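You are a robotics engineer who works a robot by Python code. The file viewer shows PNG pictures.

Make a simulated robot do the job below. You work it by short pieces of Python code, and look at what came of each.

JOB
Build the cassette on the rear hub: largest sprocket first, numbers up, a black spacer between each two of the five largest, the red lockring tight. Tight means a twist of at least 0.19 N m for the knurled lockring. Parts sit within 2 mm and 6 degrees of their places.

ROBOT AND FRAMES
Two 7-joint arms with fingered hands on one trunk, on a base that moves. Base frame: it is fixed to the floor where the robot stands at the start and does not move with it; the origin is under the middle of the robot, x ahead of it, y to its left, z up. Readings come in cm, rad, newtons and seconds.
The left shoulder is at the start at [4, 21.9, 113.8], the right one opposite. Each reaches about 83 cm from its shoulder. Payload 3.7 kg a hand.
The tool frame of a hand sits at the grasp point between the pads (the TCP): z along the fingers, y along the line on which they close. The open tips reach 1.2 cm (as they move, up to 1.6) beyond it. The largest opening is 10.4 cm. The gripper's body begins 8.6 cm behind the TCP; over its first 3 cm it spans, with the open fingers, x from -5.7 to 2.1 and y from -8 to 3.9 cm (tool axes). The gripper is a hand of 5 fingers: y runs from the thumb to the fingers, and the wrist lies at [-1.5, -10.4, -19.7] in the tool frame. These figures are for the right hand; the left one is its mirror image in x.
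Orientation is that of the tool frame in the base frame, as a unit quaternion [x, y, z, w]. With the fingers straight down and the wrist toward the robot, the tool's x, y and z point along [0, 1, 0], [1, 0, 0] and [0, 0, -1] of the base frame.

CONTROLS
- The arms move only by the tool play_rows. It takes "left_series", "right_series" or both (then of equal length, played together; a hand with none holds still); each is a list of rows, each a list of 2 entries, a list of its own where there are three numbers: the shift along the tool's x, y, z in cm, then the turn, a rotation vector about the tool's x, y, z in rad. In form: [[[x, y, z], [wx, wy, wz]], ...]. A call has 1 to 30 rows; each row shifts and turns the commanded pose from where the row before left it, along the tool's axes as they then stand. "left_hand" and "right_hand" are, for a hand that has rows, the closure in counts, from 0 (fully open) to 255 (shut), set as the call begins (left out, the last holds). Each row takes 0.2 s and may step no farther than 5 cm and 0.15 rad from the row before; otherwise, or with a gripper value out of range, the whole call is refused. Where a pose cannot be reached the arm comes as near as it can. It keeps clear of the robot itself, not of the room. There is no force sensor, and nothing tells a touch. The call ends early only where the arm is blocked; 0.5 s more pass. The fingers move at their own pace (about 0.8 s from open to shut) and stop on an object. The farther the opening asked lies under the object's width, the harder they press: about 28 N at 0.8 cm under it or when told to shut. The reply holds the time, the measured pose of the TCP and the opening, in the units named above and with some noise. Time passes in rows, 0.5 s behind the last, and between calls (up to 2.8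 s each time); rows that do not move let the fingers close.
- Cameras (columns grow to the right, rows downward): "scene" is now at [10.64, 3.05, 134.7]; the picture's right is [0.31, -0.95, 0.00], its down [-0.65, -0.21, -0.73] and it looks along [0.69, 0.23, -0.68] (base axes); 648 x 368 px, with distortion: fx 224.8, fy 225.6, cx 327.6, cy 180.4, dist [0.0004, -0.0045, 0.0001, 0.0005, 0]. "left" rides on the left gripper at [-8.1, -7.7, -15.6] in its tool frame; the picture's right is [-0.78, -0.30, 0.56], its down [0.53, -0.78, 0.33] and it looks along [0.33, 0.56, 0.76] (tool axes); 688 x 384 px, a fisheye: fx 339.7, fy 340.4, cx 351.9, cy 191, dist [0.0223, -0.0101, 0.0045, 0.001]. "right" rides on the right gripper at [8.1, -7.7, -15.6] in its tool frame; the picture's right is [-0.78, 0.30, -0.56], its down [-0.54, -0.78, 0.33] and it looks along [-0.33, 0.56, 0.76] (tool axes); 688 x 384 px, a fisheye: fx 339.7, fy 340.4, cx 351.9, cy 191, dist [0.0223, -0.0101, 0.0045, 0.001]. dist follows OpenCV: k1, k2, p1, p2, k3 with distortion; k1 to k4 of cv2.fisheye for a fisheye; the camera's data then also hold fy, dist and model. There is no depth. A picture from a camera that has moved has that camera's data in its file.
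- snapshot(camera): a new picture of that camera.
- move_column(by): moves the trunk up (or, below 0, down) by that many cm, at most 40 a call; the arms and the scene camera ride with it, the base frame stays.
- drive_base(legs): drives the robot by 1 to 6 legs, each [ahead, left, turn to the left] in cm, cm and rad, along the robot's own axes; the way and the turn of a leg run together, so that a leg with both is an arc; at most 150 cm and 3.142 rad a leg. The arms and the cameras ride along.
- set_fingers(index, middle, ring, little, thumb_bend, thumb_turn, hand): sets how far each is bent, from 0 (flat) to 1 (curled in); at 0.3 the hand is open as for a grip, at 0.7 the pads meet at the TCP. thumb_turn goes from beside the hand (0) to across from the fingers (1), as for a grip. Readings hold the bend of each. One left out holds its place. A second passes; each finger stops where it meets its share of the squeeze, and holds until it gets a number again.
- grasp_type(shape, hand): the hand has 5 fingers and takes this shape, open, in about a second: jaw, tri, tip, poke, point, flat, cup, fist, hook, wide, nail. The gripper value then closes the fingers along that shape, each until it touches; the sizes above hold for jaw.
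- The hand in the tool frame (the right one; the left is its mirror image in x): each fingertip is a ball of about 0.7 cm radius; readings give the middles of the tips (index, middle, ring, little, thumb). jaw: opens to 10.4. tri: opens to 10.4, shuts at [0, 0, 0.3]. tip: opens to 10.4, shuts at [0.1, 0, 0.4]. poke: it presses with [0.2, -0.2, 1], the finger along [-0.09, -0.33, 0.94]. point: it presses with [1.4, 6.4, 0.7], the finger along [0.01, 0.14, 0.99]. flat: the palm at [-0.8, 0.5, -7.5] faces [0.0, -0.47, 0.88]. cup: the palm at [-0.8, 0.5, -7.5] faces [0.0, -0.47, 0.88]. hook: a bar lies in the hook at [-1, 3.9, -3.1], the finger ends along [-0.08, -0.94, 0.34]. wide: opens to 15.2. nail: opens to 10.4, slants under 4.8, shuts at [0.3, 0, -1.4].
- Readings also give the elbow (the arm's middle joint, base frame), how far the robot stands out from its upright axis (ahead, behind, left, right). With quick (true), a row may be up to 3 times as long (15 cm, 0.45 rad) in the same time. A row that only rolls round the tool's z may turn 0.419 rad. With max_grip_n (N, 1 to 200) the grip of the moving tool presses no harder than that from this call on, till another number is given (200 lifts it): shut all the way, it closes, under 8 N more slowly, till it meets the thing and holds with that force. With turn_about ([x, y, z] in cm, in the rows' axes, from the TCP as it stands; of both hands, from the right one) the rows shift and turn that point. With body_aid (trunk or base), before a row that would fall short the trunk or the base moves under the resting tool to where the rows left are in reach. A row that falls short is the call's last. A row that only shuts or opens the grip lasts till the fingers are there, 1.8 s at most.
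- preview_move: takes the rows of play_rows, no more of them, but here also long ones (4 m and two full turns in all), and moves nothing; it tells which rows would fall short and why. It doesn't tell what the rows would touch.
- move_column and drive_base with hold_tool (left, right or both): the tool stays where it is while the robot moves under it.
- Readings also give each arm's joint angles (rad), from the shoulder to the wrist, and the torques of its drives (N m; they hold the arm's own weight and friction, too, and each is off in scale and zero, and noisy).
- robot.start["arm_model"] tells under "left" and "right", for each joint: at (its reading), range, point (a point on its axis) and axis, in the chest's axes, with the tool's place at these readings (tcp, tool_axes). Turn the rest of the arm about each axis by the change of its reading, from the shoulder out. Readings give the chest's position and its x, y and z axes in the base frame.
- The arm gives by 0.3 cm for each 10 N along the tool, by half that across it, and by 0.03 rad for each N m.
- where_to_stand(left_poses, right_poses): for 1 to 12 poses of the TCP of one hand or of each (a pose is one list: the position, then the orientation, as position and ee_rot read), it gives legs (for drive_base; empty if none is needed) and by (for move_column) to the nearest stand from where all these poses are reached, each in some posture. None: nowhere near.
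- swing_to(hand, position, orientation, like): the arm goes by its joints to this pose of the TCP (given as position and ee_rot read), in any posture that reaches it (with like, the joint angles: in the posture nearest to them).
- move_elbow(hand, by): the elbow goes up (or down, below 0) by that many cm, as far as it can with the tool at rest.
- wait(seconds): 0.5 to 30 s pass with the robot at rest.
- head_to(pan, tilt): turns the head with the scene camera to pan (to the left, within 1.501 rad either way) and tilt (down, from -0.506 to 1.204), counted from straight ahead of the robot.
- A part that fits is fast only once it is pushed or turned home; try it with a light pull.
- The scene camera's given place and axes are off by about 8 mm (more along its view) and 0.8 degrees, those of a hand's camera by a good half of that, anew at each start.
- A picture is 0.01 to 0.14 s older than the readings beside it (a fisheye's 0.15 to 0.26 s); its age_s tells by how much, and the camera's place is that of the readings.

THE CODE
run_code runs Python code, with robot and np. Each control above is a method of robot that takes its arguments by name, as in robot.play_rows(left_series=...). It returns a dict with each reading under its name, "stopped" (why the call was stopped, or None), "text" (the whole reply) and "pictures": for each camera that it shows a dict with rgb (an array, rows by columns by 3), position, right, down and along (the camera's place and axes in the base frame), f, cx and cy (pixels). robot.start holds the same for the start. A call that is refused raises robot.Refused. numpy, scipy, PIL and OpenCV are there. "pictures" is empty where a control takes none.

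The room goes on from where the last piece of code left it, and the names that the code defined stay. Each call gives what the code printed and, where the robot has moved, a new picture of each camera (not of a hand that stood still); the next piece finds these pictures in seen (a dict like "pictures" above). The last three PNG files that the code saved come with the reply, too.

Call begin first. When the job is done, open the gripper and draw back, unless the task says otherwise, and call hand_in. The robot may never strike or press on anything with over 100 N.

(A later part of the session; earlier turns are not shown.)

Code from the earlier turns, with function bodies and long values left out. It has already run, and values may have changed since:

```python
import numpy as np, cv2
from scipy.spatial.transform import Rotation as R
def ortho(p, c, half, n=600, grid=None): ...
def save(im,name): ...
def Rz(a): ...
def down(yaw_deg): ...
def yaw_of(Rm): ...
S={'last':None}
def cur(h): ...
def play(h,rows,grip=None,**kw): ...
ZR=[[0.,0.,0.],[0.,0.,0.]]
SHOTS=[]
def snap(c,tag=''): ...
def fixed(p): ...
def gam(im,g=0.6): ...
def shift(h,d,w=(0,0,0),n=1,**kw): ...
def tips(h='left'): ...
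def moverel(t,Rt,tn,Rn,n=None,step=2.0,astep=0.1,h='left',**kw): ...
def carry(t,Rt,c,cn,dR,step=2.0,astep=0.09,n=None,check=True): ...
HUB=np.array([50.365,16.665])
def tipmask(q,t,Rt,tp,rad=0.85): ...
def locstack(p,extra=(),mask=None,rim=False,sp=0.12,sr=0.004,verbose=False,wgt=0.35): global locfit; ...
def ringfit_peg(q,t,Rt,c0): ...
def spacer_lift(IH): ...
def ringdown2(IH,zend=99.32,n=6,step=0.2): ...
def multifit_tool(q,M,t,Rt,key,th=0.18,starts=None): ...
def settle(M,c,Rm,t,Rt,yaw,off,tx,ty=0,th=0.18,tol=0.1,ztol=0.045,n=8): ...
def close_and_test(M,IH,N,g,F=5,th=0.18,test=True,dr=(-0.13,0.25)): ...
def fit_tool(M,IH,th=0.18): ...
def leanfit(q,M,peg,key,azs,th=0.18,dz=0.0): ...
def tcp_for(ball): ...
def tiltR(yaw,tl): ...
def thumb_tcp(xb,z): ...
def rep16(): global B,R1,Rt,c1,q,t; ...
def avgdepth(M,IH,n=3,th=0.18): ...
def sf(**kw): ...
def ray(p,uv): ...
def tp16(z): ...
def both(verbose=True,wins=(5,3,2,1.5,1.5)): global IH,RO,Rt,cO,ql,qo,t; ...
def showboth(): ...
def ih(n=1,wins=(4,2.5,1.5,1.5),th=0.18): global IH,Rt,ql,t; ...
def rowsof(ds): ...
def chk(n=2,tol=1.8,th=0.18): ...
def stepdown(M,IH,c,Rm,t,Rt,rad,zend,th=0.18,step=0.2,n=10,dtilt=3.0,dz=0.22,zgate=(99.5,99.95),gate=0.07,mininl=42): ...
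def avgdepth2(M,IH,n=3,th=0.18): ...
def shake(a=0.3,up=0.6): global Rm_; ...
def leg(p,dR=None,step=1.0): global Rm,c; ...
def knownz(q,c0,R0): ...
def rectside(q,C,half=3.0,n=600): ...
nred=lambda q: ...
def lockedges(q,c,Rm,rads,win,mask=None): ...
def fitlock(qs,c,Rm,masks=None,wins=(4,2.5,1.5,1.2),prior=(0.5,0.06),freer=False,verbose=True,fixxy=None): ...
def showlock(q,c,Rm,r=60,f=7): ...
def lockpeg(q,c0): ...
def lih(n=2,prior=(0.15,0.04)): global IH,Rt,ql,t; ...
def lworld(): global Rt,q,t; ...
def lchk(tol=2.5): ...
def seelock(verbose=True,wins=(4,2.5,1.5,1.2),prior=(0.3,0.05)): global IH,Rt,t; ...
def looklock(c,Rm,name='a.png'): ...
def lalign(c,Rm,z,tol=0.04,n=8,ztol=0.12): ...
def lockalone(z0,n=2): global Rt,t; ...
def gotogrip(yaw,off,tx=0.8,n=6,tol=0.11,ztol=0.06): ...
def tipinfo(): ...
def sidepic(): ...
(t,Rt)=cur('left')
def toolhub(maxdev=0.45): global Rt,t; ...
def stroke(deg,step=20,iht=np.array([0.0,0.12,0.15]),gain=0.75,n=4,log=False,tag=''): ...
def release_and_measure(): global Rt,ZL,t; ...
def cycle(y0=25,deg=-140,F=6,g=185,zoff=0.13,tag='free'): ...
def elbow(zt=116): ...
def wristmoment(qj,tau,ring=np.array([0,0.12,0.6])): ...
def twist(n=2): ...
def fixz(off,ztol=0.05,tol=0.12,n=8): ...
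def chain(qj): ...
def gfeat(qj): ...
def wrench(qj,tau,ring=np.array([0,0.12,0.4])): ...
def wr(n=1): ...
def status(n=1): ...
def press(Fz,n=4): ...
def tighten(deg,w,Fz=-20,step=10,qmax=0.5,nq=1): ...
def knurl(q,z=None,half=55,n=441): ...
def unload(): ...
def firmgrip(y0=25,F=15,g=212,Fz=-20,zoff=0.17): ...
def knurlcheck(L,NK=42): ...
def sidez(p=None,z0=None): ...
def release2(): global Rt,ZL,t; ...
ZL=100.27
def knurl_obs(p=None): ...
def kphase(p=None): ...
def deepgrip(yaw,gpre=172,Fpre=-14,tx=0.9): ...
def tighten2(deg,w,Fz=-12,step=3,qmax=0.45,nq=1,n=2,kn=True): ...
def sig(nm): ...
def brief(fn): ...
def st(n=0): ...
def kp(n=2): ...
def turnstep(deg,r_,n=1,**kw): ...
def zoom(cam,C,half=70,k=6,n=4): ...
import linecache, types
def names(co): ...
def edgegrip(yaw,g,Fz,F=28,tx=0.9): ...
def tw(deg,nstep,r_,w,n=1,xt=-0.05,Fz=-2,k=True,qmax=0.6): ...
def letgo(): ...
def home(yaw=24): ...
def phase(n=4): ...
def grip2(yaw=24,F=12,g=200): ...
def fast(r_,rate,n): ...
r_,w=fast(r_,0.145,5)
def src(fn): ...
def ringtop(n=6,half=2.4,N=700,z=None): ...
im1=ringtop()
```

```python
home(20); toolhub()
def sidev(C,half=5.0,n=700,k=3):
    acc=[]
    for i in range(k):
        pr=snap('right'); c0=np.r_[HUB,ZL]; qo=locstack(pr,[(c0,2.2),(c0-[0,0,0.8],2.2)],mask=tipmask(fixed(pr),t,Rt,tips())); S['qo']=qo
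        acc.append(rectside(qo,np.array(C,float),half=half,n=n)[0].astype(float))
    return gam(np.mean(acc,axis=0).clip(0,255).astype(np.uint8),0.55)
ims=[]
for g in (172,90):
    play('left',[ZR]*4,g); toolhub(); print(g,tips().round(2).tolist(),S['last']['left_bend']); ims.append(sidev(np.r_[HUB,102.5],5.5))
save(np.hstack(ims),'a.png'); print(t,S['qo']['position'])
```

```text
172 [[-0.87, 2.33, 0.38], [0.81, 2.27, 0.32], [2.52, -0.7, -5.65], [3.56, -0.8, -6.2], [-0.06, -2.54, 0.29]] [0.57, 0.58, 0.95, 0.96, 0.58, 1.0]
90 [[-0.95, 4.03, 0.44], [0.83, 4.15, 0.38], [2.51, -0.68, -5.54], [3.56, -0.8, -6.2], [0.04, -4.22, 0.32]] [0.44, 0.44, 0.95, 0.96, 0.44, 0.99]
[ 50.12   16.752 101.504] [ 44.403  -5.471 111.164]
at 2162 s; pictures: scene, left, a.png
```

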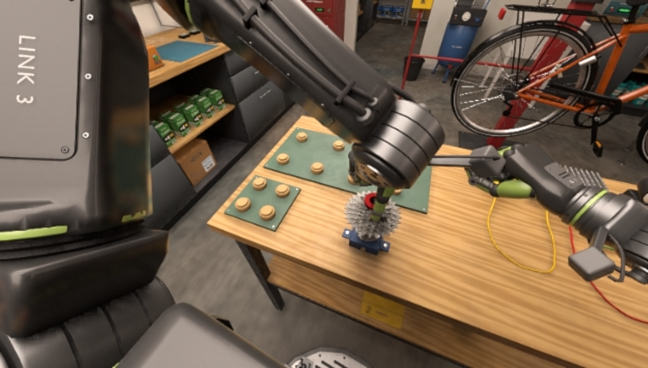

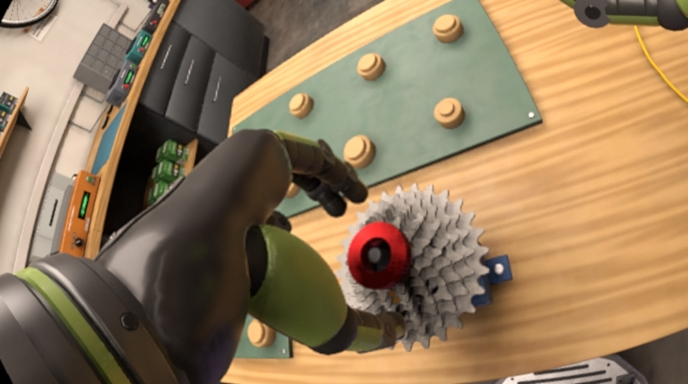

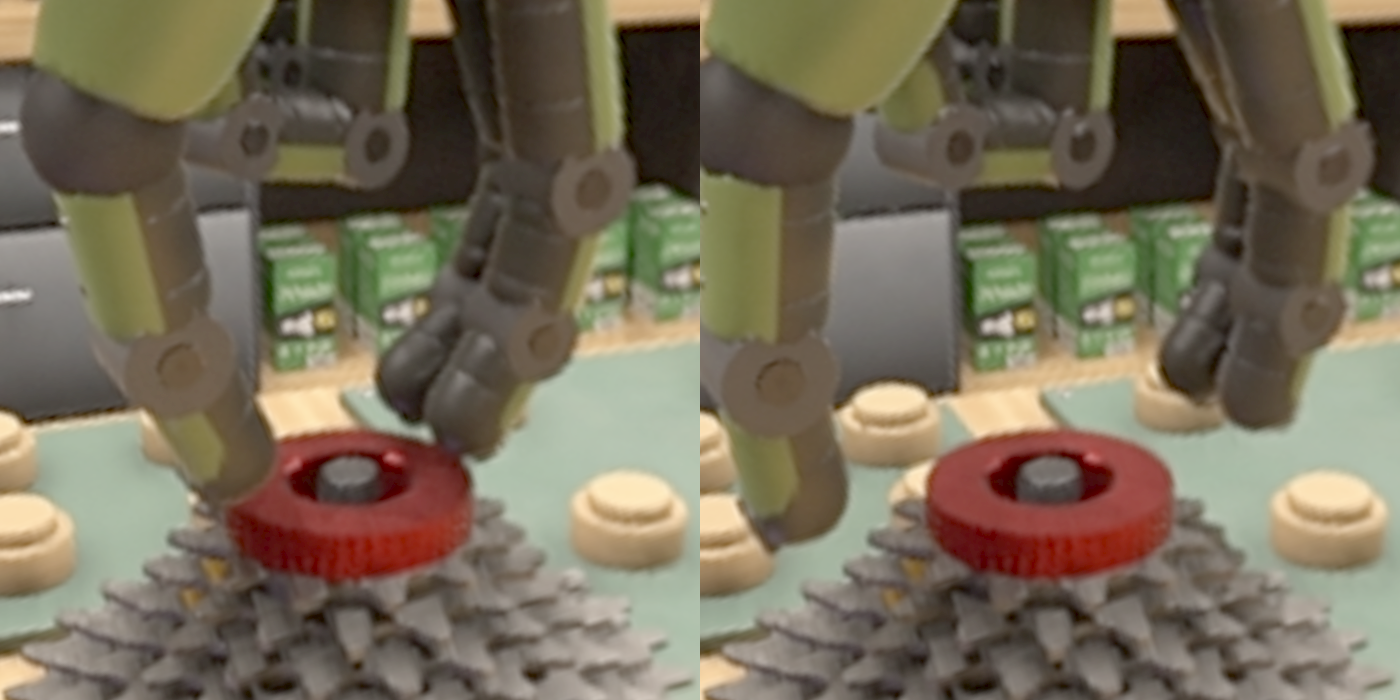

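```python
play('left',[ZR]*5,60,max_grip_n=200)
def one(k=4,n=1,show=True):
    toolhub(); v=wr(n); w=v.mean(0); T=tips()[k]; B=t+Rt@T; d=B[:2]-HUB; rr=np.linalg.norm(d); u=d/rr; tc=np.array([u[1],-u[0]])
    Fr=-v[:,:2]@u; Ft=v[:,:2]@tc
    if show: print('r %.2f az %.1f h %.2f'%(rr,np.degrees(np.arctan2(u[1],u[0])),B[2]-ZL),'N',Fr.round(1),'Ft',Ft.round(1),'Fz %.1f'%w[2],'tw',(-v[:,5]).round(2),'tip',T.round(2))
    return B,u,tc,Fr.mean(),Ft.mean(),w
def ballto(P,k=4,n=3,tol=0.07):
    for i in range(n):
        toolhub(); e=np.array(P)-(t+Rt@tips()[k])
        if np.linalg.norm(e)<tol: break
        shift('left',e*(1.0 if np.linalg.norm(e)>0.4 else 0.8),n=max(1,int(np.linalg.norm(e)/0.6)))
toolhub(); u0=-(Rt@[0,1,0])[:2]; u0/=np.linalg.norm(u0)
ballto(np.r_[HUB+u0*3.05,ZL+1.0],n=2,tol=0.15)
ballto(np.r_[HUB+u0*3.05,ZL-0.1])
B,u,tc,N_,Ft_,w=one()
for i in range(9):
    shift('left',np.r_[-u0*0.2,0]); B,u,tc,N_,Ft_,w=one()
    if N_>12 or np.linalg.norm(B[:2]-HUB)<2.1: break
print(phase())
save(sidev(np.r_[HUB,100.6],4.0),'a.png')
```

```text
r 2.85 az -162.7 h -0.22 N [0.4 0.2] Ft [0.2 0.1] Fz -1.7 tw [0.02 0.01] tip [ 0.03 -4.76  0.31]
r 2.73 az -163.0 h -0.19 N [0.2 0.3] Ft [0.4 0.2] Fz -1.7 tw [0.05 0.  ] tip [ 0.03 -4.76  0.31]
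r 2.63 az -160.7 h -0.24 N [1.4 1.1] Ft [-0.2  0.2] Fz -1.3 tw [-0.03  0.01] tip [ 0.   -4.91  0.32]
r 2.69 az -159.3 h -0.23 N [1.8 1.3] Ft [0.2 0.2] Fz -0.4 tw [0.04 0.01] tip [-0.01 -5.07  0.36]
r 2.42 az -159.8 h -0.25 N [2.3 2.2] Ft [0.2 0.2] Fz 0.2 tw [-0.01 -0.01] tip [ 0.03 -5.04  0.39]
r 2.44 az -157.6 h -0.21 N [3.2 3.3] Ft [ 0.  -0.1] Fz 0.9 tw [-0.02 -0.02] tip [-0.05 -5.23  0.31]
r 2.33 az -159.8 h -0.19 N [4.8 4.7] Ft [-0.  -0.3] Fz 1.0 tw [-0.02 -0.03] tip [ 0.06 -5.28  0.24]
r 2.34 az -161.5 h -0.32 N [4.9 6.7] Ft [-0.2  0.3] Fz -0.0 tw [-0.04  0.02] tip [ 0.01 -5.48  0.24]
r 2.36 az -157.9 h -0.10 N [8.5 8.8] Ft [-0.  -0.3] Fz -1.4 tw [ 0.02 -0.02] tip [-0.15 -5.58  0.21]
r 2.26 az -159.2 h -0.03 N [10.4 10.5] Ft [-0.1  0.1] Fz -0.8 tw [-0.  0.] tip [-0.07 -5.57  0.16]
(2.97, 2.0)
at 2216 s; pictures: scene, left, a.png
```

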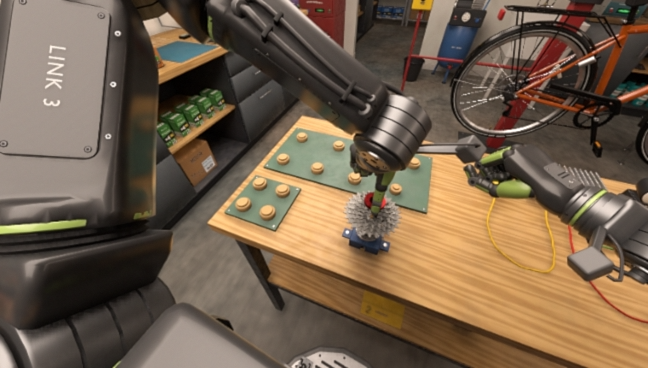

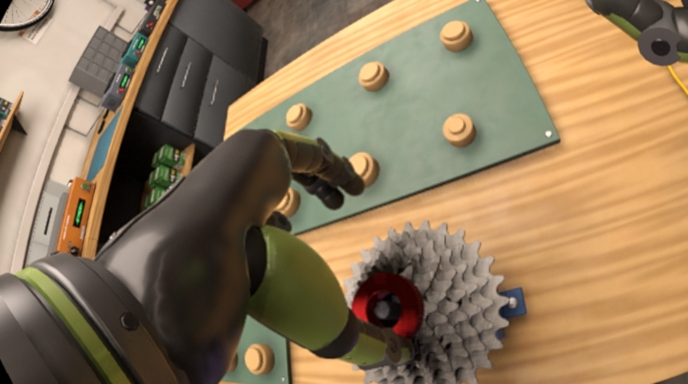

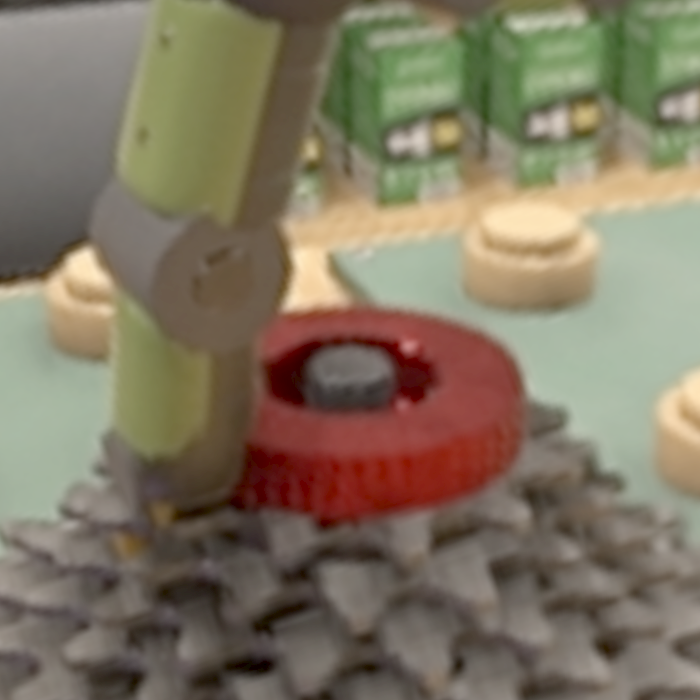

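```python
tc0=np.array([u0[1],-u0[0]])
for i in range(7):
    shift('left',np.r_[tc0*0.2,0]); B,u,tc,N_,Ft_,w=one(n=3); print('      phase',phase(2))
    az=np.degrees(np.arctan2(u[1],u[0]))
    if abs(((az+160+180)%360)-180)>22 or N_<5: break
```

```text
r 2.18 az -161.5 h -0.17 N [10.3 10.5 10.5 10.4] Ft [0.7 0.6 0.6 0.5] Fz -0.1 tw [ 0.01 -0.01 -0.   -0.01] tip [-0.16 -5.55  0.18]
      phase (2.87, 1.8)
r 2.29 az -165.8 h -0.17 N [10.  10.2 10.1 10.1] Ft [2.5 2.2 2.2 2.2] Fz -0.6 tw [ 0.04 -0.01 -0.01  0.  ] tip [-0.15 -5.62  0.21]
      phase (2.92, 1.9)
r 2.23 az -173.1 h -0.23 N [ 9.9 10.1 10.2 10.1] Ft [3.7 3.  3.1 3. ] Fz -1.5 tw [ 0.03 -0.02 -0.03 -0.01] tip [ 0.02 -5.51  0.3 ]
      phase (4.69, 1.6)
r 2.27 az 174.0 h -0.07 N [9.  8.5 8.5 8.7] Ft [4.9 1.8 1.7 1.9] Fz -0.8 tw [-0.01 -0.15 -0.15 -0.15] tip [ 0.27 -5.39  0.19]
      phase (0.79, 1.4)
at 2250 s; pictures: scene, left
```

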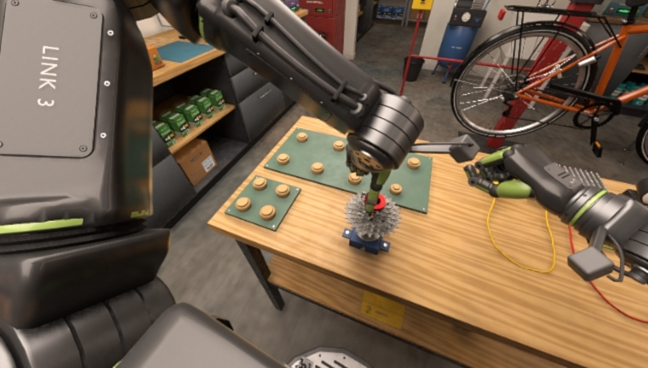

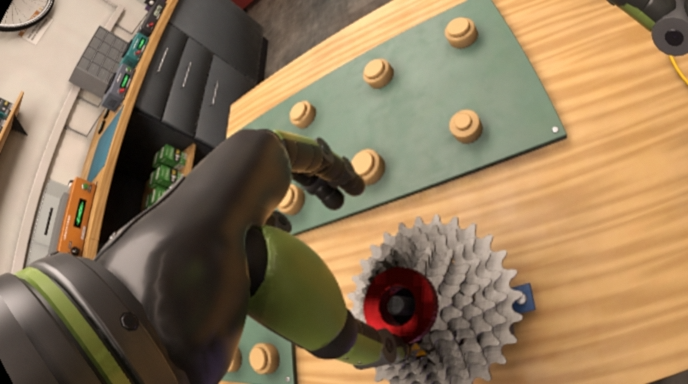

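```python
CR=[]
def crank(state,deg=10,Nd=10,nstep=10,k=4,sgn=1,Ftmax=16,hd=-0.15,ymin=-108,n=1,ph=True):
    B,u,tc,N_,Ft_,w=state
    for i in range(nstep):
        if yaw_of(Rt)-deg<ymin: break
        fd=w[:2]/np.linalg.norm(w[:2]); y=sgn*(Rt@[0,1,0])[:2]
        mis=np.arctan2(y[0]*fd[1]-y[1]*fd[0],y@fd)
        a=np.clip(0.5*mis,-0.12,0.12)
        c=np.r_[HUB,B[2]]; Bn=c+Rz(np.radians(-deg))@(B-c+np.r_[-u*np.clip((Nd-N_)*0.05,-0.2,0.2),0]); Bn[2]+=np.clip(0.4*(ZL+hd-B[2]),-0.06,0.06)
        r=carry(t,Rt,B,Bn,Rz(np.radians(-deg)+a),n=max(2,int(np.ceil(abs(np.radians(-deg)+a)/0.08))),check=False)
        B,u,tc,N_,Ft_,w=state=one(k,n)
        CR.append((np.degrees(np.arctan2(u[1],u[0])),N_,Ft_))
        if ph and yaw_of(Rt)>-45: print('      yaw %.0f phase'%yaw_of(Rt),phase(1))
        if r['stopped'] or N_<3 or Ft_>Ftmax or np.linalg.norm(w[:3])>35 or np.linalg.norm(B[:2]-HUB)<1.95: print('stop'); break
    return state
src(carry)
stt=one(4,1)
stt=crank(stt,deg=0,Nd=9,nstep=3)
stt=crank(stt,deg=6,Nd=9,nstep=5)
```

```text
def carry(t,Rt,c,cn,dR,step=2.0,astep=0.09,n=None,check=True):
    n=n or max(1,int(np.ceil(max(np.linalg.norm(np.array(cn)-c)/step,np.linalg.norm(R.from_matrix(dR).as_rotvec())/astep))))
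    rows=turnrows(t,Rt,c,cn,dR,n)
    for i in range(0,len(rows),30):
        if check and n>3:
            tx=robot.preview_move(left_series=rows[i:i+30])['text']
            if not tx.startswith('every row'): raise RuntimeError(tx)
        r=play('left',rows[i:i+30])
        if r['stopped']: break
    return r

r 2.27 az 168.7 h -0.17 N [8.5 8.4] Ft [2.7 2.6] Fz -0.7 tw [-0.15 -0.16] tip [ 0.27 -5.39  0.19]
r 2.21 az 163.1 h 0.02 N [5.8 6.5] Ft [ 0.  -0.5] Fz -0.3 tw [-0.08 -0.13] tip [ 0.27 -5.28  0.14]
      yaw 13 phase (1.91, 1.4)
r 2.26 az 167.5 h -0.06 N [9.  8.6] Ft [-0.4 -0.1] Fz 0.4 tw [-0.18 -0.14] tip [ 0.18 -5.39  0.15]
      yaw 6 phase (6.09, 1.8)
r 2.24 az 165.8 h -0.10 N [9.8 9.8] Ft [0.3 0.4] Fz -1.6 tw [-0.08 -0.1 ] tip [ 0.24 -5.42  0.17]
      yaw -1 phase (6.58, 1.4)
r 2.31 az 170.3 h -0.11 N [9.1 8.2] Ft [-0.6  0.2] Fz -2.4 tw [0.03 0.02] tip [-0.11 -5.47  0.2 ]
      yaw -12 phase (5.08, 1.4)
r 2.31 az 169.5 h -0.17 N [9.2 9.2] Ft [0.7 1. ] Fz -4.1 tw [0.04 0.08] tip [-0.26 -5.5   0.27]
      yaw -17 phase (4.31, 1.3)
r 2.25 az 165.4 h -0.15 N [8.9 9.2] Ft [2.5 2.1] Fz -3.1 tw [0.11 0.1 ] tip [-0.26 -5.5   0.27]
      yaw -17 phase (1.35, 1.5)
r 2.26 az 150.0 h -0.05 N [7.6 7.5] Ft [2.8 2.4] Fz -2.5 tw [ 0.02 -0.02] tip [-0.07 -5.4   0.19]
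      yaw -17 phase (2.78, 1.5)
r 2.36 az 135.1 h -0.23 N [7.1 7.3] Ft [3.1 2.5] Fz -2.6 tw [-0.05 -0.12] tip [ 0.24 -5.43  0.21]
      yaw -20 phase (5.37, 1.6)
at 2289 s; pictures: scene, left
```

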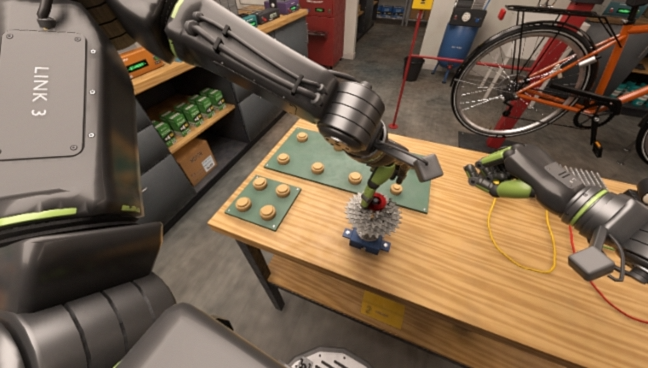

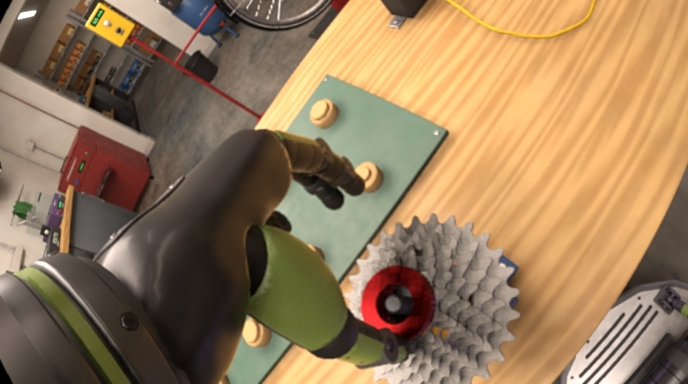

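```python
def backoff(state):
    B,u,tc,N_,Ft_,w=state
    fd=w[:2]/np.linalg.norm(w[:2])
    shift('left',np.r_[-fd*np.linalg.norm(w[:2])*0.09,0],n=4); shift('left',np.r_[u*0.7,0.3],n=2); shift('left',[0,0,1.5],n=2)
backoff(stt); toolhub()
def zz(n=5):
    v=[sidez() for i in range(n)]; return round(float(np.mean(v)),4),round(float(np.std(v)),4)
print(zz(),phase())
c0=np.r_[HUB,ZL]; moverel(t,Rt,c0+[-0.25,0.09,1.25],down(20),step=0.8,astep=0.12); toolhub(); print(t,zz(),phase())
```

```text
(camera fix rejected, 0.49)
(100.2747, 0.0014) (1.04, 1.7)
[ 50.091  16.802 101.446] (100.2725, 0.0023) (0.79, 2.1)
at 2297 s; pictures: scene, left
```

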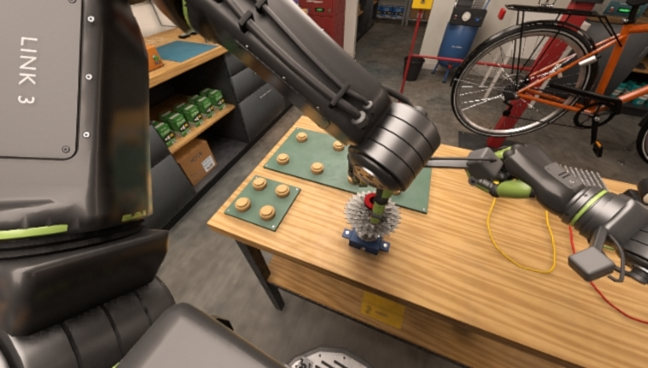

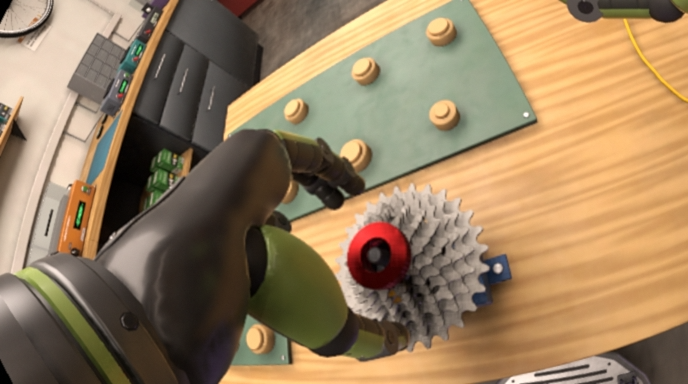

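```python
def engage(yaw=24,lead=8,Nd=9,k=4,hd=-0.15,g=60):
    toolhub(); a=np.radians(yaw+180-lead); u0=np.array([np.cos(a),np.sin(a)]); Rg=down(yaw)
    play('left',[ZR]*2,g,max_grip_n=200); T=tips()[k]
    moverel(t,Rt,np.r_[HUB+u0*3.05,ZL+1.1]-Rg@T,Rg,step=0.8,astep=0.14)
    ballto(np.r_[HUB+u0*3.0,ZL+hd],k,n=3,tol=0.1)
    shift('left',np.r_[-u0*0.9,0],n=3); state=one(k,0,False)
    for i in range(5):
        B,u,tc,N_,Ft_,w=state
        if N_>Nd-1: break
        shift('left',np.r_[-u*np.clip((Nd-N_)*0.1,0,0.45)-tc*np.clip(Ft_*0.05,-0.1,0.1),np.clip(0.5*(ZL+hd-B[2]),-0.1,0.1)],n=2); state=one(k,0,False)
    return one(k,1)
def crank2(state,deg=12,nstep=12,k=4,Nmin=9,Nmax=15,Ftstop=6.5,hd=-0.15,ymin=-110,n=1,ph=False):
    B,u,tc,N_,Ft_,w=state
    for i in range(nstep):
        if yaw_of(Rt)-deg<ymin: break
        Nd=np.clip(1.3*Ft_+5,Nmin,Nmax)
        fd=w[:2]/np.linalg.norm(w[:2]); y=(Rt@[0,1,0])[:2]
        mis=np.arctan2(y[0]*fd[1]-y[1]*fd[0],y@fd); a=np.clip(0.3*mis,-0.08,0.08)
        c=np.r_[HUB,B[2]]; Bn=c+Rz(np.radians(-deg))@(B-c+np.r_[-u*np.clip((Nd-N_)*0.07,-0.2,0.25),0]); Bn[2]+=np.clip(0.4*(ZL+hd-B[2])-0.01*(w[2]+1),-0.06,0.06)
        # follow the arc in short pieces
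        m=max(2,int(np.ceil(deg/4))); rows=[]; tt,RR=t.copy(),Rt.copy(); Tb=Rt.T@(B-t); Bend=Rz(np.radians(deg))@(Bn-c)
        for j in range(1,m+1):
            s=j/m; Bj=c+Rz(np.radians(-deg*s))@((1-s)*(B-c)+s*Bend); Rj=Rz((np.radians(-deg)+a)*s)@Rt; tj=Bj-Rj@Tb
            rows.append([list(map(float,RR.T@(tj-tt))),list(map(float,R.from_matrix(RR.T@Rj).as_rotvec()))]); tt,RR=tj,Rj
        r=play('left',rows)
        B,u,tc,N_,Ft_,w=state=one(k,n)
        CR.append((np.degrees(np.arctan2(u[1],u[0])),N_,Ft_))
        if ph and yaw_of(Rt)>-45: print('      yaw %.0f phase'%yaw_of(Rt),phase(1))
        if r['stopped'] or N_<3 or Ft_>Ftstop or np.linalg.norm(w[:3])>35 or np.linalg.norm(B[:2]-HUB)<1.95: print('stop'); break
    return state
stt=engage()
stt=crank2(stt,ph=True)
print(yaw_of(Rt))
```

```text
r 2.30 az -160.9 h -0.14 N [8.9 9. ] Ft [-0.1  0. ] Fz 0.1 tw [-0.06 -0.05] tip [ 0.04 -5.6   0.21]
r 2.25 az -162.4 h -0.09 N [8.5 9.4] Ft [1.8 1.5] Fz -1.7 tw [0.12 0.09] tip [-0.31 -5.52  0.22]
      yaw 11 phase (0.24, 1.6)
r 2.32 az -176.7 h -0.15 N [9.1 9.2] Ft [2.7 2. ] Fz -2.3 tw [0.08 0.02] tip [-0.21 -5.56  0.24]
      yaw 4 phase (5.47, 1.3)
r 2.31 az 165.7 h -0.00 N [8.7 8.2] Ft [2.9 2.3] Fz -2.1 tw [ 0.03 -0.03] tip [-0.15 -5.51  0.15]
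      yaw -4 phase (2.06, 1.6)
r 2.28 az 139.2 h -0.09 N [7.5 7.4] Ft [3.4 2.3] Fz -2.4 tw [-0.09 -0.13] tip [ 0.18 -5.34  0.14]
      yaw -14 phase (5.84, 1.6)
r 2.20 az 129.6 h -0.32 N [9.1 8.6] Ft [2.9 2.4] Fz -2.7 tw [-0.06 -0.14] tip [ 0.13 -5.41  0.28]
      yaw -28 phase (4.74, 1.9)
r 2.25 az 107.8 h -0.26 N [7.8 7.1] Ft [3.3 1.3] Fz -2.1 tw [-0.13 -0.15] tip [ 0.38 -5.29  0.24]
      yaw -42 phase (2.94, 1.4)
r 2.41 az 101.2 h -0.25 N [8.7 8. ] Ft [2.5 2.5] Fz -2.0 tw [-0.13 -0.13] tip [ 0.13 -5.56  0.18]
r 2.22 az 88.6 h -0.10 N [7.  7.9] Ft [4.6 2.4] Fz -2.1 tw [0.08 0.05] tip [ 0.22 -5.31  0.23]
r 2.21 az 68.8 h 0.09 N [8.9 9.4] Ft [1.6 2.6] Fz -3.0 tw [-0.   -0.18] tip [ 0.08 -5.24  0.13]
r 2.37 az 51.2 h 0.01 N [10.   7.6] Ft [ 6.  -0.1] Fz -3.7 tw [ 0.04 -0.14] tip [ 0.37 -5.32  0.18]
-98.56802292048695
at 2350 s; pictures: scene, left
```

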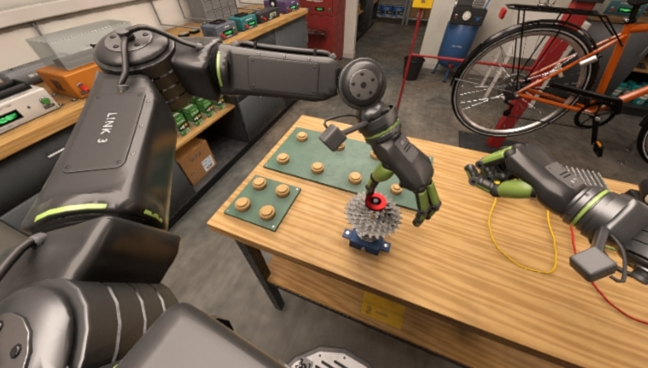

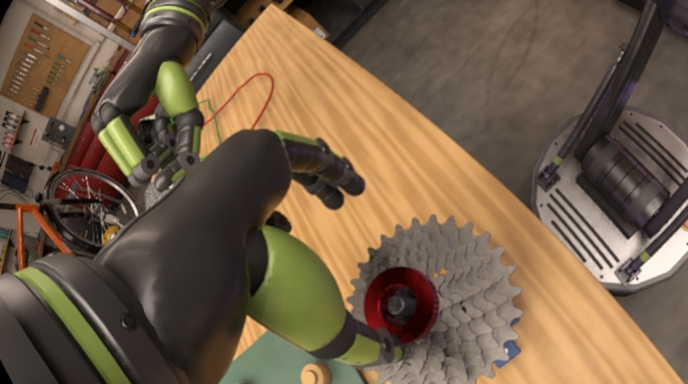

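```python
def gohome(yaw=22):
    toolhub(); c0=np.r_[HUB,ZL]; moverel(t,Rt,c0+[-0.25,0.09,1.4],down(yaw),step=0.8,astep=0.14); toolhub(); print('z',zz(),'phase',phase())
backoff(stt); gohome()
save(sidev(np.r_[HUB,99.9],3.0,k=5),'a.png')
```

```text
z (100.2493, 0.0019) phase (0.53, 2.3)
at 2359 s; pictures: scene, left, a.png
```

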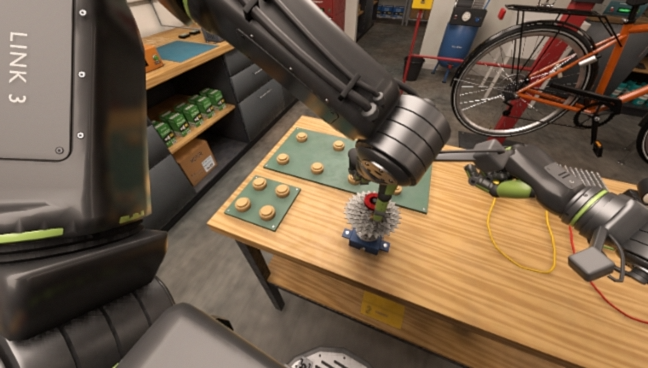

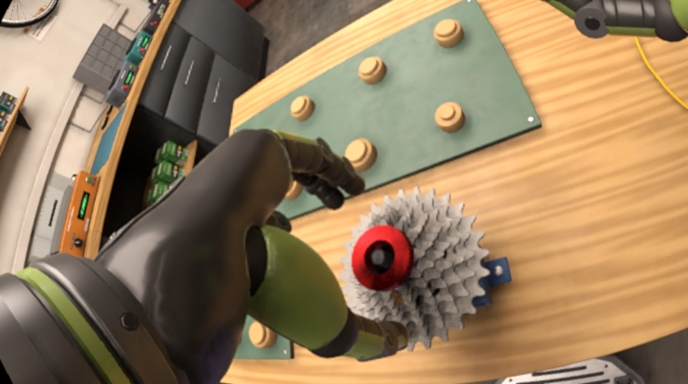

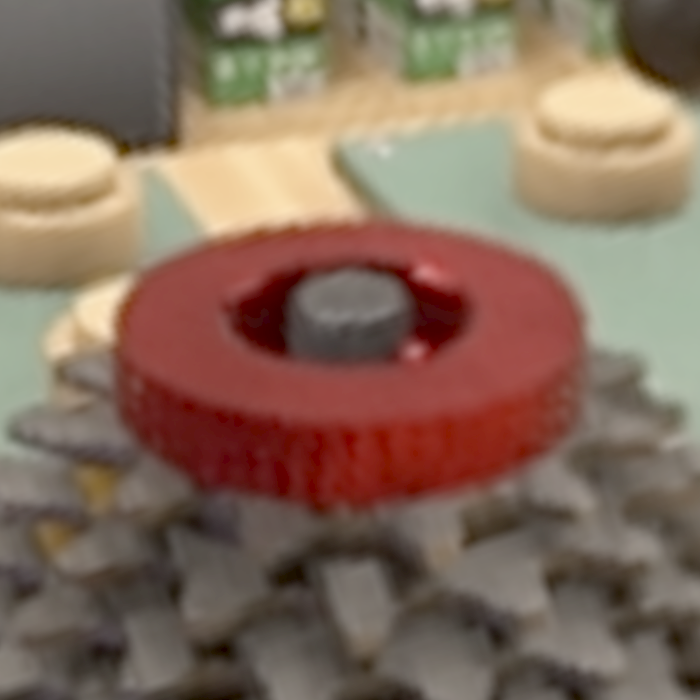

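```python
stt=engage()
stt=crank2(stt,ph=False)
print(yaw_of(Rt))
if stt[4]<6.5: backoff(stt); gohome()
```

```text
r 2.09 az -162.2 h -0.22 N [10.2 10.4] Ft [-0.1 -0. ] Fz -0.3 tw [-0.05 -0.06] tip [-0.06 -5.43  0.23]
r 2.27 az -166.8 h -0.20 N [9.  8.6] Ft [0.9 1.1] Fz -0.5 tw [0.03 0.02] tip [-0.2  -5.53  0.27]
r 2.09 az -178.4 h -0.01 N [8.4 9.5] Ft [3.2 5. ] Fz -2.2 tw [0.14 0.28] tip [-0.3  -5.41  0.2 ]
r 1.48 az 159.4 h 0.28 N [7.7 7.4] Ft [7.1 6.2] Fz -10.1 tw [0.36 0.29] tip [-0.03 -4.88  0.3 ]
stop
-5.797497290128684
at 2382 s; pictures: scene, left
```

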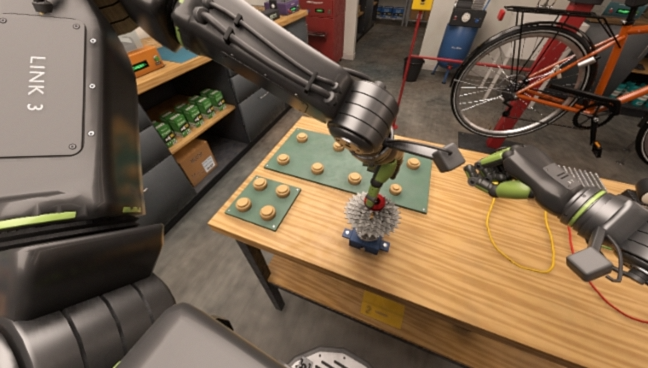

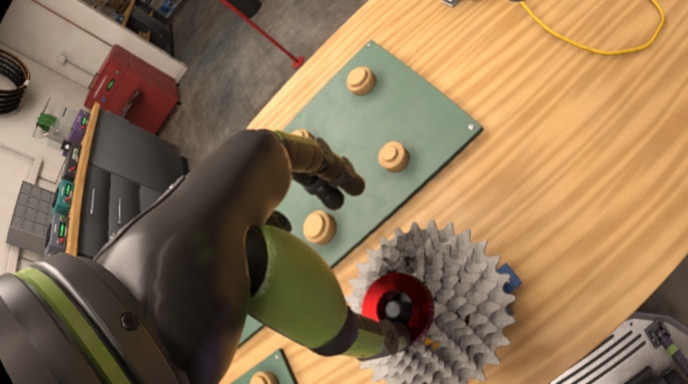

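```python
B,u,tc,N_,Ft_,w=stt
shift('left',np.r_[-w[:2]*0.07,0.2],n=3); one(4,0)
shift('left',np.r_[u*0.2,0.6],n=2); one(4,0)
shift('left',[0,0,0.8],n=2); ZL=100.245; gohome()
```

```text
r 1.55 az 156.4 h 0.38 N [5.9] Ft [4.3] Fz -8.5 tw [0.15] tip [ 0.22 -4.41  0.27]
r 1.53 az 156.8 h 0.42 N [2.4] Ft [2.1] Fz -1.0 tw [0.08] tip [ 0.07 -4.32  0.43]
z (100.2623, 0.0016) phase (0.65, 2.1)
at 2386 s; pictures: scene, left
```

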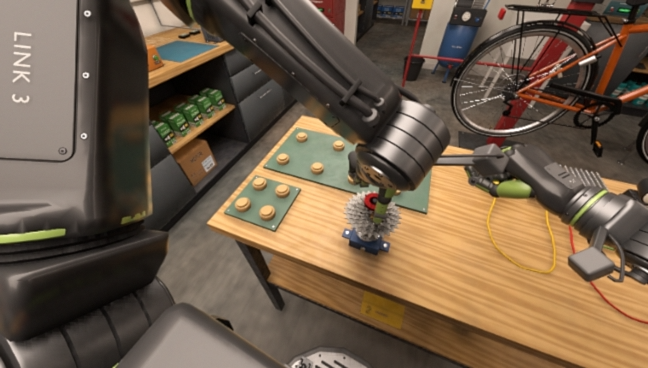

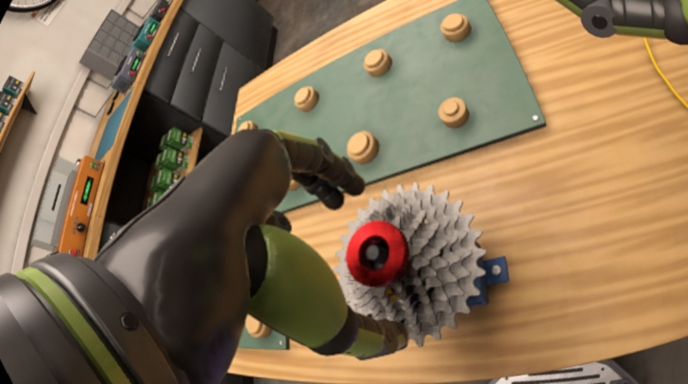

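```python
print([ (z0,round(float(np.mean([sidez(z0=z0) for i in range(3)])),4)) for z0 in (100.2,100.245,100.27,100.32)])
src(knurl); src(rectside)
grp={}
for p in SHOTS:
    r=p.get('read')
    if p['cam']=='right' and r and r['clock']>1935 and r['left_position'][2]>101.2: grp.setdefault(round(r['clock'],1),[]).append(p)
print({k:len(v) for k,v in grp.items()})
```

```text
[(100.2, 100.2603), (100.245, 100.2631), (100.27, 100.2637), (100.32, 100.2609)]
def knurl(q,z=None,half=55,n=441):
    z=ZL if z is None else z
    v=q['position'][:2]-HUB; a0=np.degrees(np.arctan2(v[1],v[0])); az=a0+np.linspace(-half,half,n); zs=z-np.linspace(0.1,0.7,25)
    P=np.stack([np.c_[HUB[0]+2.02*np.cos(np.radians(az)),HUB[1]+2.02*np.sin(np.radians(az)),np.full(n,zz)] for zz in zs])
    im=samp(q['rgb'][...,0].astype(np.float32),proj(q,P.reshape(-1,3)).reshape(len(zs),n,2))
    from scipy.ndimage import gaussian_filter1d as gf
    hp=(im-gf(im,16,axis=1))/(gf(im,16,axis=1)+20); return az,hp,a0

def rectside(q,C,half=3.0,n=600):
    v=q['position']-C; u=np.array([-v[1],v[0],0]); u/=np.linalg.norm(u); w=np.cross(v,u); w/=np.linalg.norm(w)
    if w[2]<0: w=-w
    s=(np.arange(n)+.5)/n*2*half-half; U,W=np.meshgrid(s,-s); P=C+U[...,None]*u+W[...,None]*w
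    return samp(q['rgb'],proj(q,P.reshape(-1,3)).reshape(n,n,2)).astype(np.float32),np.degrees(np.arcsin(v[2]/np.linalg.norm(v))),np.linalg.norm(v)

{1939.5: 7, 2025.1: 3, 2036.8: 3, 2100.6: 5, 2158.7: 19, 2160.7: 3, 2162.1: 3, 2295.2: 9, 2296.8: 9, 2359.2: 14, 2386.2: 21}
at 2386 s; pictures: none, as the robot has not moved
```

```python
def stackstate(ps,half=2.6,n=520):
    acc=[];kn=[]
    c0=np.r_[HUB,100.27]
    for p in ps[:9]:
        qo=locstack(p,[(c0,2.2),(c0-[0,0,0.8],2.2)])
        acc.append(rectside(qo,np.r_[HUB,99.9],half,n)[0]); kn.append(knurl(qo,z=100.27)[1])
    return np.mean(acc,axis=0),np.mean(kn,axis=0)
keys=[1939.5,2100.6,2158.7,2296.8,2359.2,2386.2]
ST={k:stackstate(grp[k]) for k in keys}
def edges(im):
    red=(im[...,0]-0.5*(im[...,1]+im[...,2]))/(im.sum(2)+30); pr=red[:,200:320].mean(1); g=np.gradient(pr)
    def pk(a,b,s):
        gg=np.clip(s*g[a:b],0,None)**2; return (gg*np.arange(a,b)).sum()/gg.sum()/100
    return pk(120,175,1),pk(360,420,-1)
for k in keys: print(k,np.round(edges(ST[k][0]),3))
save(np.vstack([np.hstack([gam(ST[k][0].clip(0,255).astype(np.uint8),0.55)[100:460] for k in keys[i:i+3]]) for i in (0,3)]),'a.png')
save(np.vstack([np.kron(np.clip(128+ST[k][1]*900,0,255),np.ones((4,3))) for k in keys]).astype(np.uint8),'b.png')
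```

```text
1939.5 [1.491 3.884]
2100.6 [1.498 3.88 ]
2158.7 [1.491 3.878]
2296.8 [1.498 3.901]
2359.2 [1.519 3.915]
2386.2 [1.509 3.91 ]
at 2386 s; pictures: a.png, b.png
```

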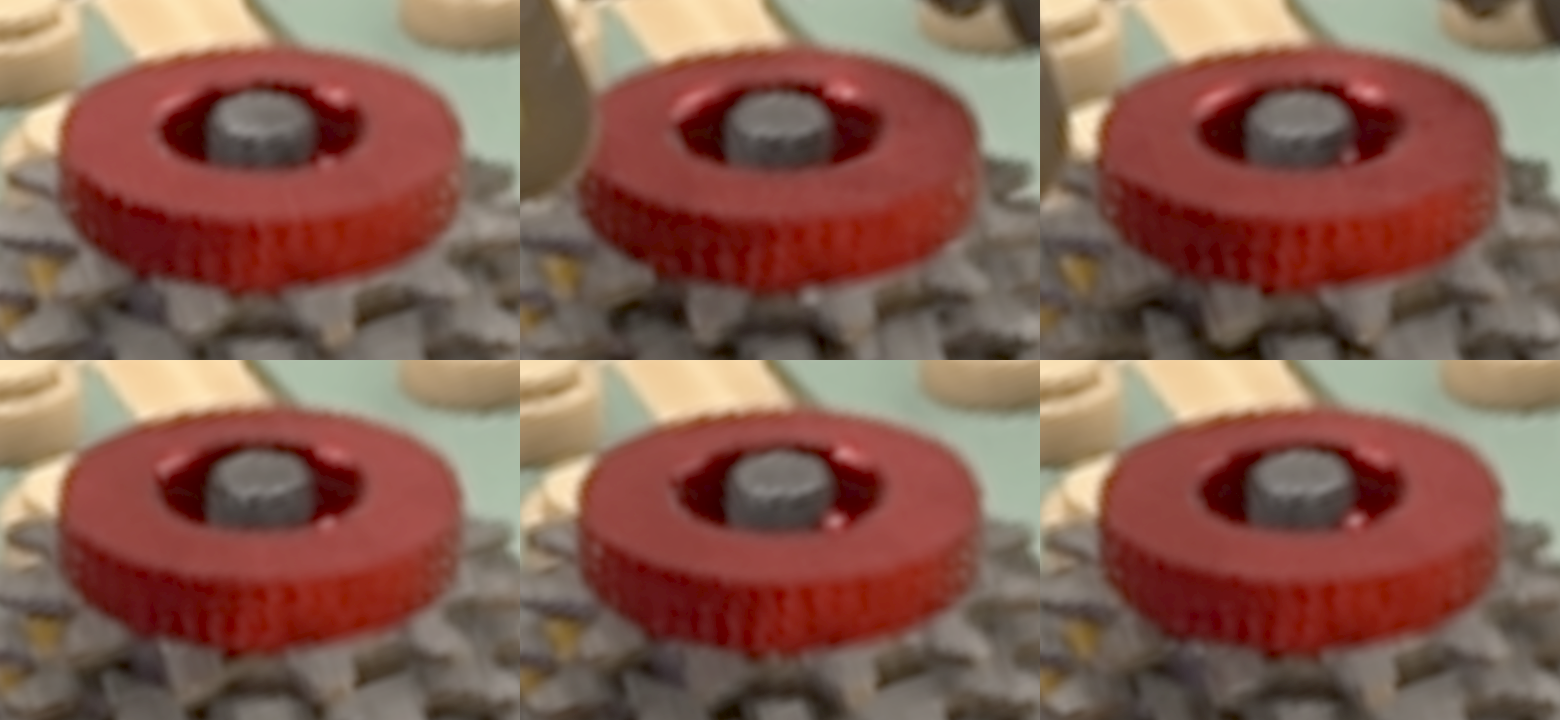

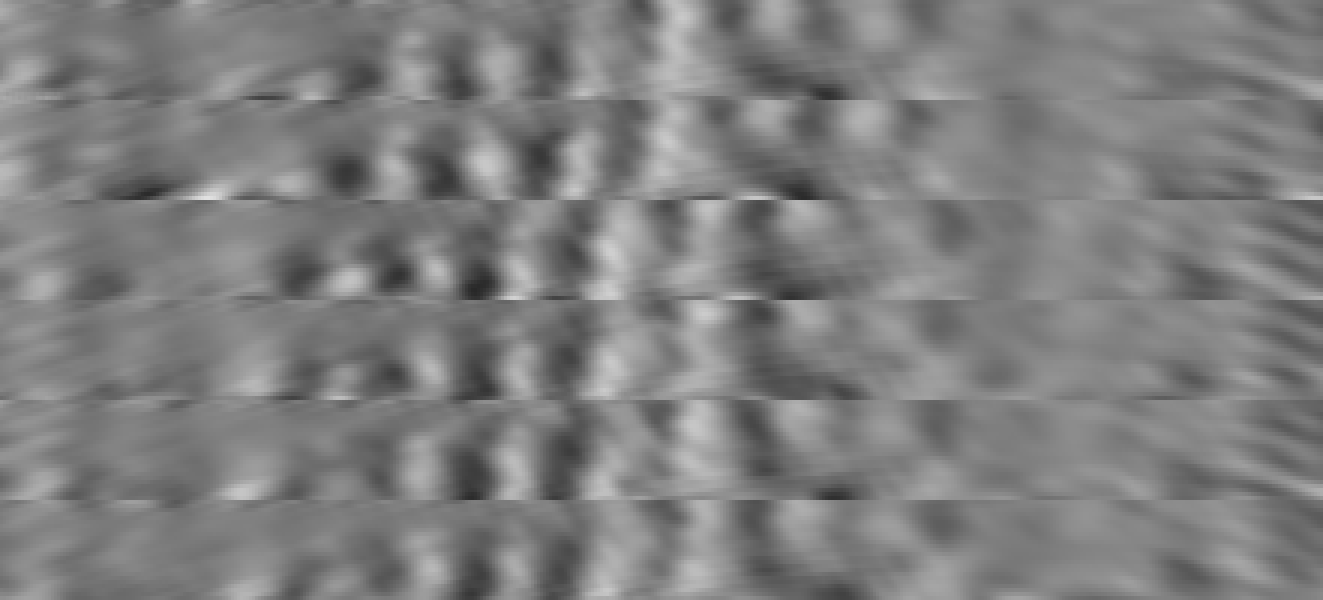

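```python
ZL=100.255
def twhub(w):
    P=t+Rt@np.array([0,0.12,0.4]); d=(P[:2]-HUB)/100
    return -(w[5]+d[0]*w[1]-d[1]*w[0])
stt=engage(hd=-0.25,Nd=8.5); print(phase(2))
for i in range(8):
    stt=crank2(stt,deg=3,nstep=1,hd=-0.25,Nmin=8.5,Nmax=10,Ftstop=12); print('     yaw %.0f'%yaw_of(Rt),'phase',phase(2),'twhub %.2f'%twhub(stt[5]))
    if stt[5][2]<-6 or np.linalg.norm(stt[0][:2]-HUB)<2.03: break
```

```text
r 2.29 az -161.4 h -0.26 N [10.   9.7] Ft [0.1 0.2] Fz -2.2 tw [-0.01 -0.01] tip [ 0.   -5.55  0.19]
(2.65, 2.1)
r 2.30 az -164.2 h -0.25 N [9.2 9.3] Ft [0.7 0.4] Fz -1.6 tw [ 0.03 -0.03] tip [ 0.   -5.55  0.19]
     yaw 20 phase (1.98, 1.8) twhub 0.02
r 2.32 az -165.8 h -0.24 N [7.9 7.7] Ft [0.9 0.7] Fz -1.9 tw [ 0.01 -0.01] tip [-0.06 -5.49  0.15]
     yaw 16 phase (1.22, 1.6) twhub -0.01
r 2.35 az -165.8 h -0.25 N [7.7 7.5] Ft [1.1 1.3] Fz -2.1 tw [ 0.03 -0.  ] tip [-0.16 -5.55  0.23]
     yaw 14 phase (1.08, 1.6) twhub -0.02
r 2.32 az -167.6 h -0.22 N [7.8 8. ] Ft [2.3 1.8] Fz -2.2 tw [0.08 0.  ] tip [-0.16 -5.55  0.23]
     yaw 14 phase (1.05, 1.6) twhub -0.00
r 2.23 az -170.3 h -0.07 N [8.5 9.2] Ft [3.4 4. ] Fz -3.9 tw [0.06 0.11] tip [-0.27 -5.5   0.12]
     yaw 15 phase (0.64, 1.4) twhub 0.03
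r 2.23 az -169.3 h -0.17 N [9.8 9.9] Ft [2.7 2.8] Fz -3.2 tw [ 0.01 -0.  ] tip [-0.23 -5.49  0.25]
     yaw 16 phase (0.93, 1.9) twhub -0.01
r 2.20 az -169.6 h -0.13 N [9.4 9.7] Ft [4.  3.4] Fz -2.9 tw [ 0.08 -0.01] tip [-0.3  -5.48  0.21]
     yaw 16 phase (0.68, 1.5) twhub -0.01
r 2.30 az -169.0 h -0.09 N [9.6 9.6] Ft [4.9 4.9] Fz -3.8 tw [0.1 0.1] tip [-0.45 -5.57  0.16]
     yaw 18 phase (0.51, 1.4) twhub 0.04
at 2462 s; pictures: scene, left
```

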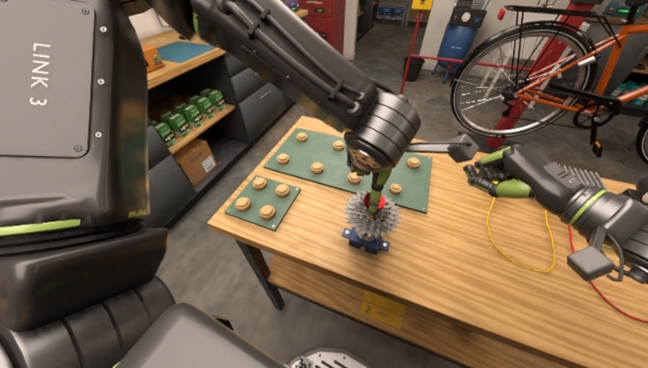

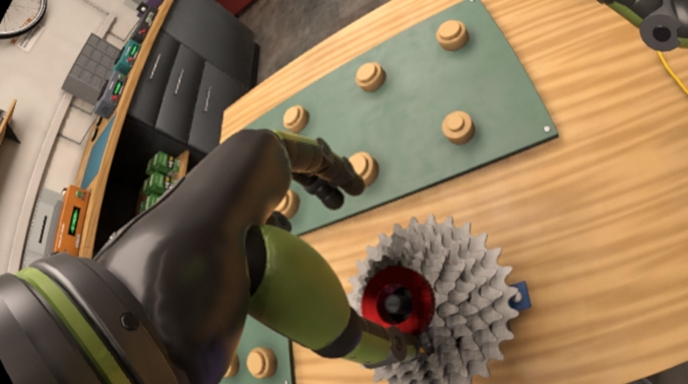

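```python
for i in range(8):
    stt=crank2(stt,deg=4,nstep=1,hd=-0.25,Nmin=9.5,Nmax=11,Ftstop=14); print('     yaw %.0f'%yaw_of(Rt),'phase',phase(2),'twhub %.2f'%twhub(stt[5]))
    if stt[5][2]<-7 or np.linalg.norm(stt[0][:2]-HUB)<2.03 or yaw_of(Rt)>36: break
save(sidev(np.r_[HUB,100.3],3.5),'a.png')
```

```text
r 2.22 az 155.0 h -0.31 N [6.3 6.2] Ft [3.  3.1] Fz -3.3 tw [-0.07 -0.14] tip [ 0.24 -5.14  0.24]
     yaw 19 phase (4.82, 1.4) twhub 0.05
r 2.34 az 144.0 h -0.21 N [7.6 7.4] Ft [4.3 0.6] Fz -2.3 tw [-0.22 -0.24] tip [ 0.6  -5.22  0.15]
     yaw 10 phase (2.66, 0.9) twhub -0.02
r 2.34 az 134.3 h -0.42 N [8.5 8.2] Ft [1.6 1.8] Fz -1.1 tw [-0.23 -0.24] tip [ 0.69 -5.33  0.25]
     yaw 1 phase (0.61, 1.5) twhub 0.03
r 2.24 az 139.8 h -0.38 N [9.5 8.7] Ft [0.  0.4] Fz -1.2 tw [-0.22 -0.21] tip [ 0.4  -5.42  0.27]
     yaw -7 phase (0.71, 1.4) twhub 0.02
r 2.18 az 131.5 h -0.22 N [8.8 9.7] Ft [2.1 2. ] Fz -1.2 tw [-0.16 -0.19] tip [ 0.42 -5.3   0.15]
     yaw -16 phase (1.08, 1.4) twhub 0.01
r 2.24 az 132.3 h -0.30 N [11.8 11.7] Ft [2.1 2.1] Fz -2.6 tw [-0.12 -0.17] tip [ 0.3  -5.46  0.24]
     yaw -24 phase (0.85, 1.3) twhub 0.02
r 2.20 az 132.1 h -0.19 N [10.7 10.4] Ft [2.1 1.9] Fz -1.6 tw [-0.08 -0.09] tip [ 0.08 -5.42  0.18]
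     yaw -32 phase (0.96, 1.2) twhub 0.00
r 2.16 az 130.6 h -0.20 N [10.2  9.8] Ft [2.1 2.2] Fz -2.9 tw [-0.08 -0.1 ] tip [-0.04 -5.35  0.22]
     yaw -38 phase (1.07, 1.3) twhub -0.04
at 2533 s; pictures: scene, left, a.png
```

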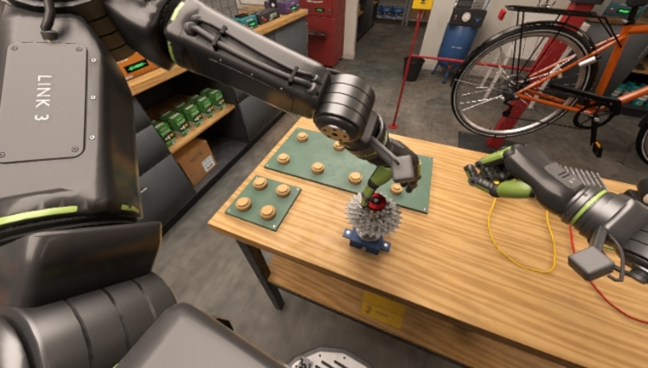

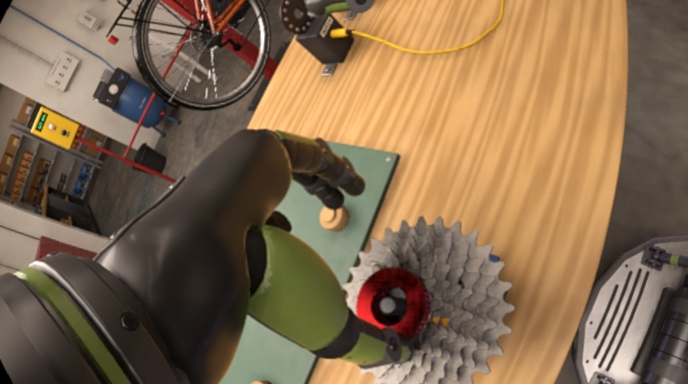

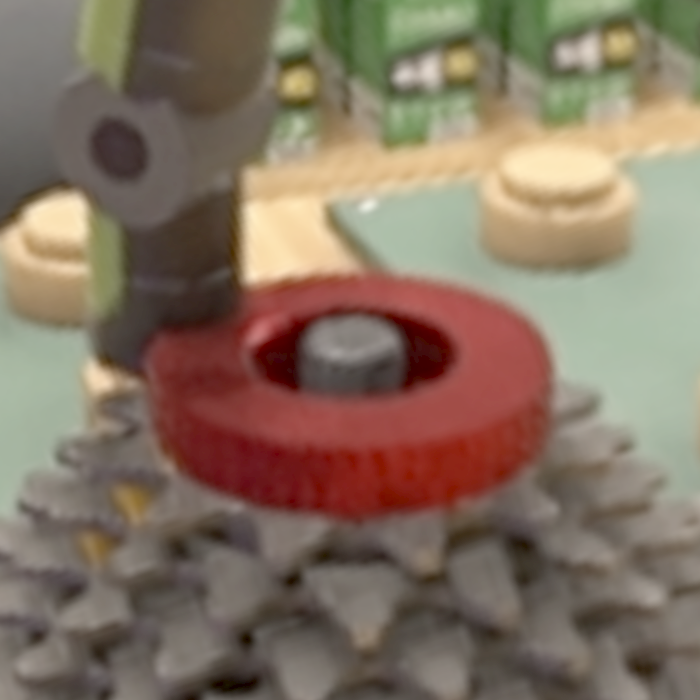

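```python
backoff(stt); gohome()
```

```text
z (100.2573, 0.0016) phase (0.65, 2.3)
at 2541 s; pictures: scene, left
```

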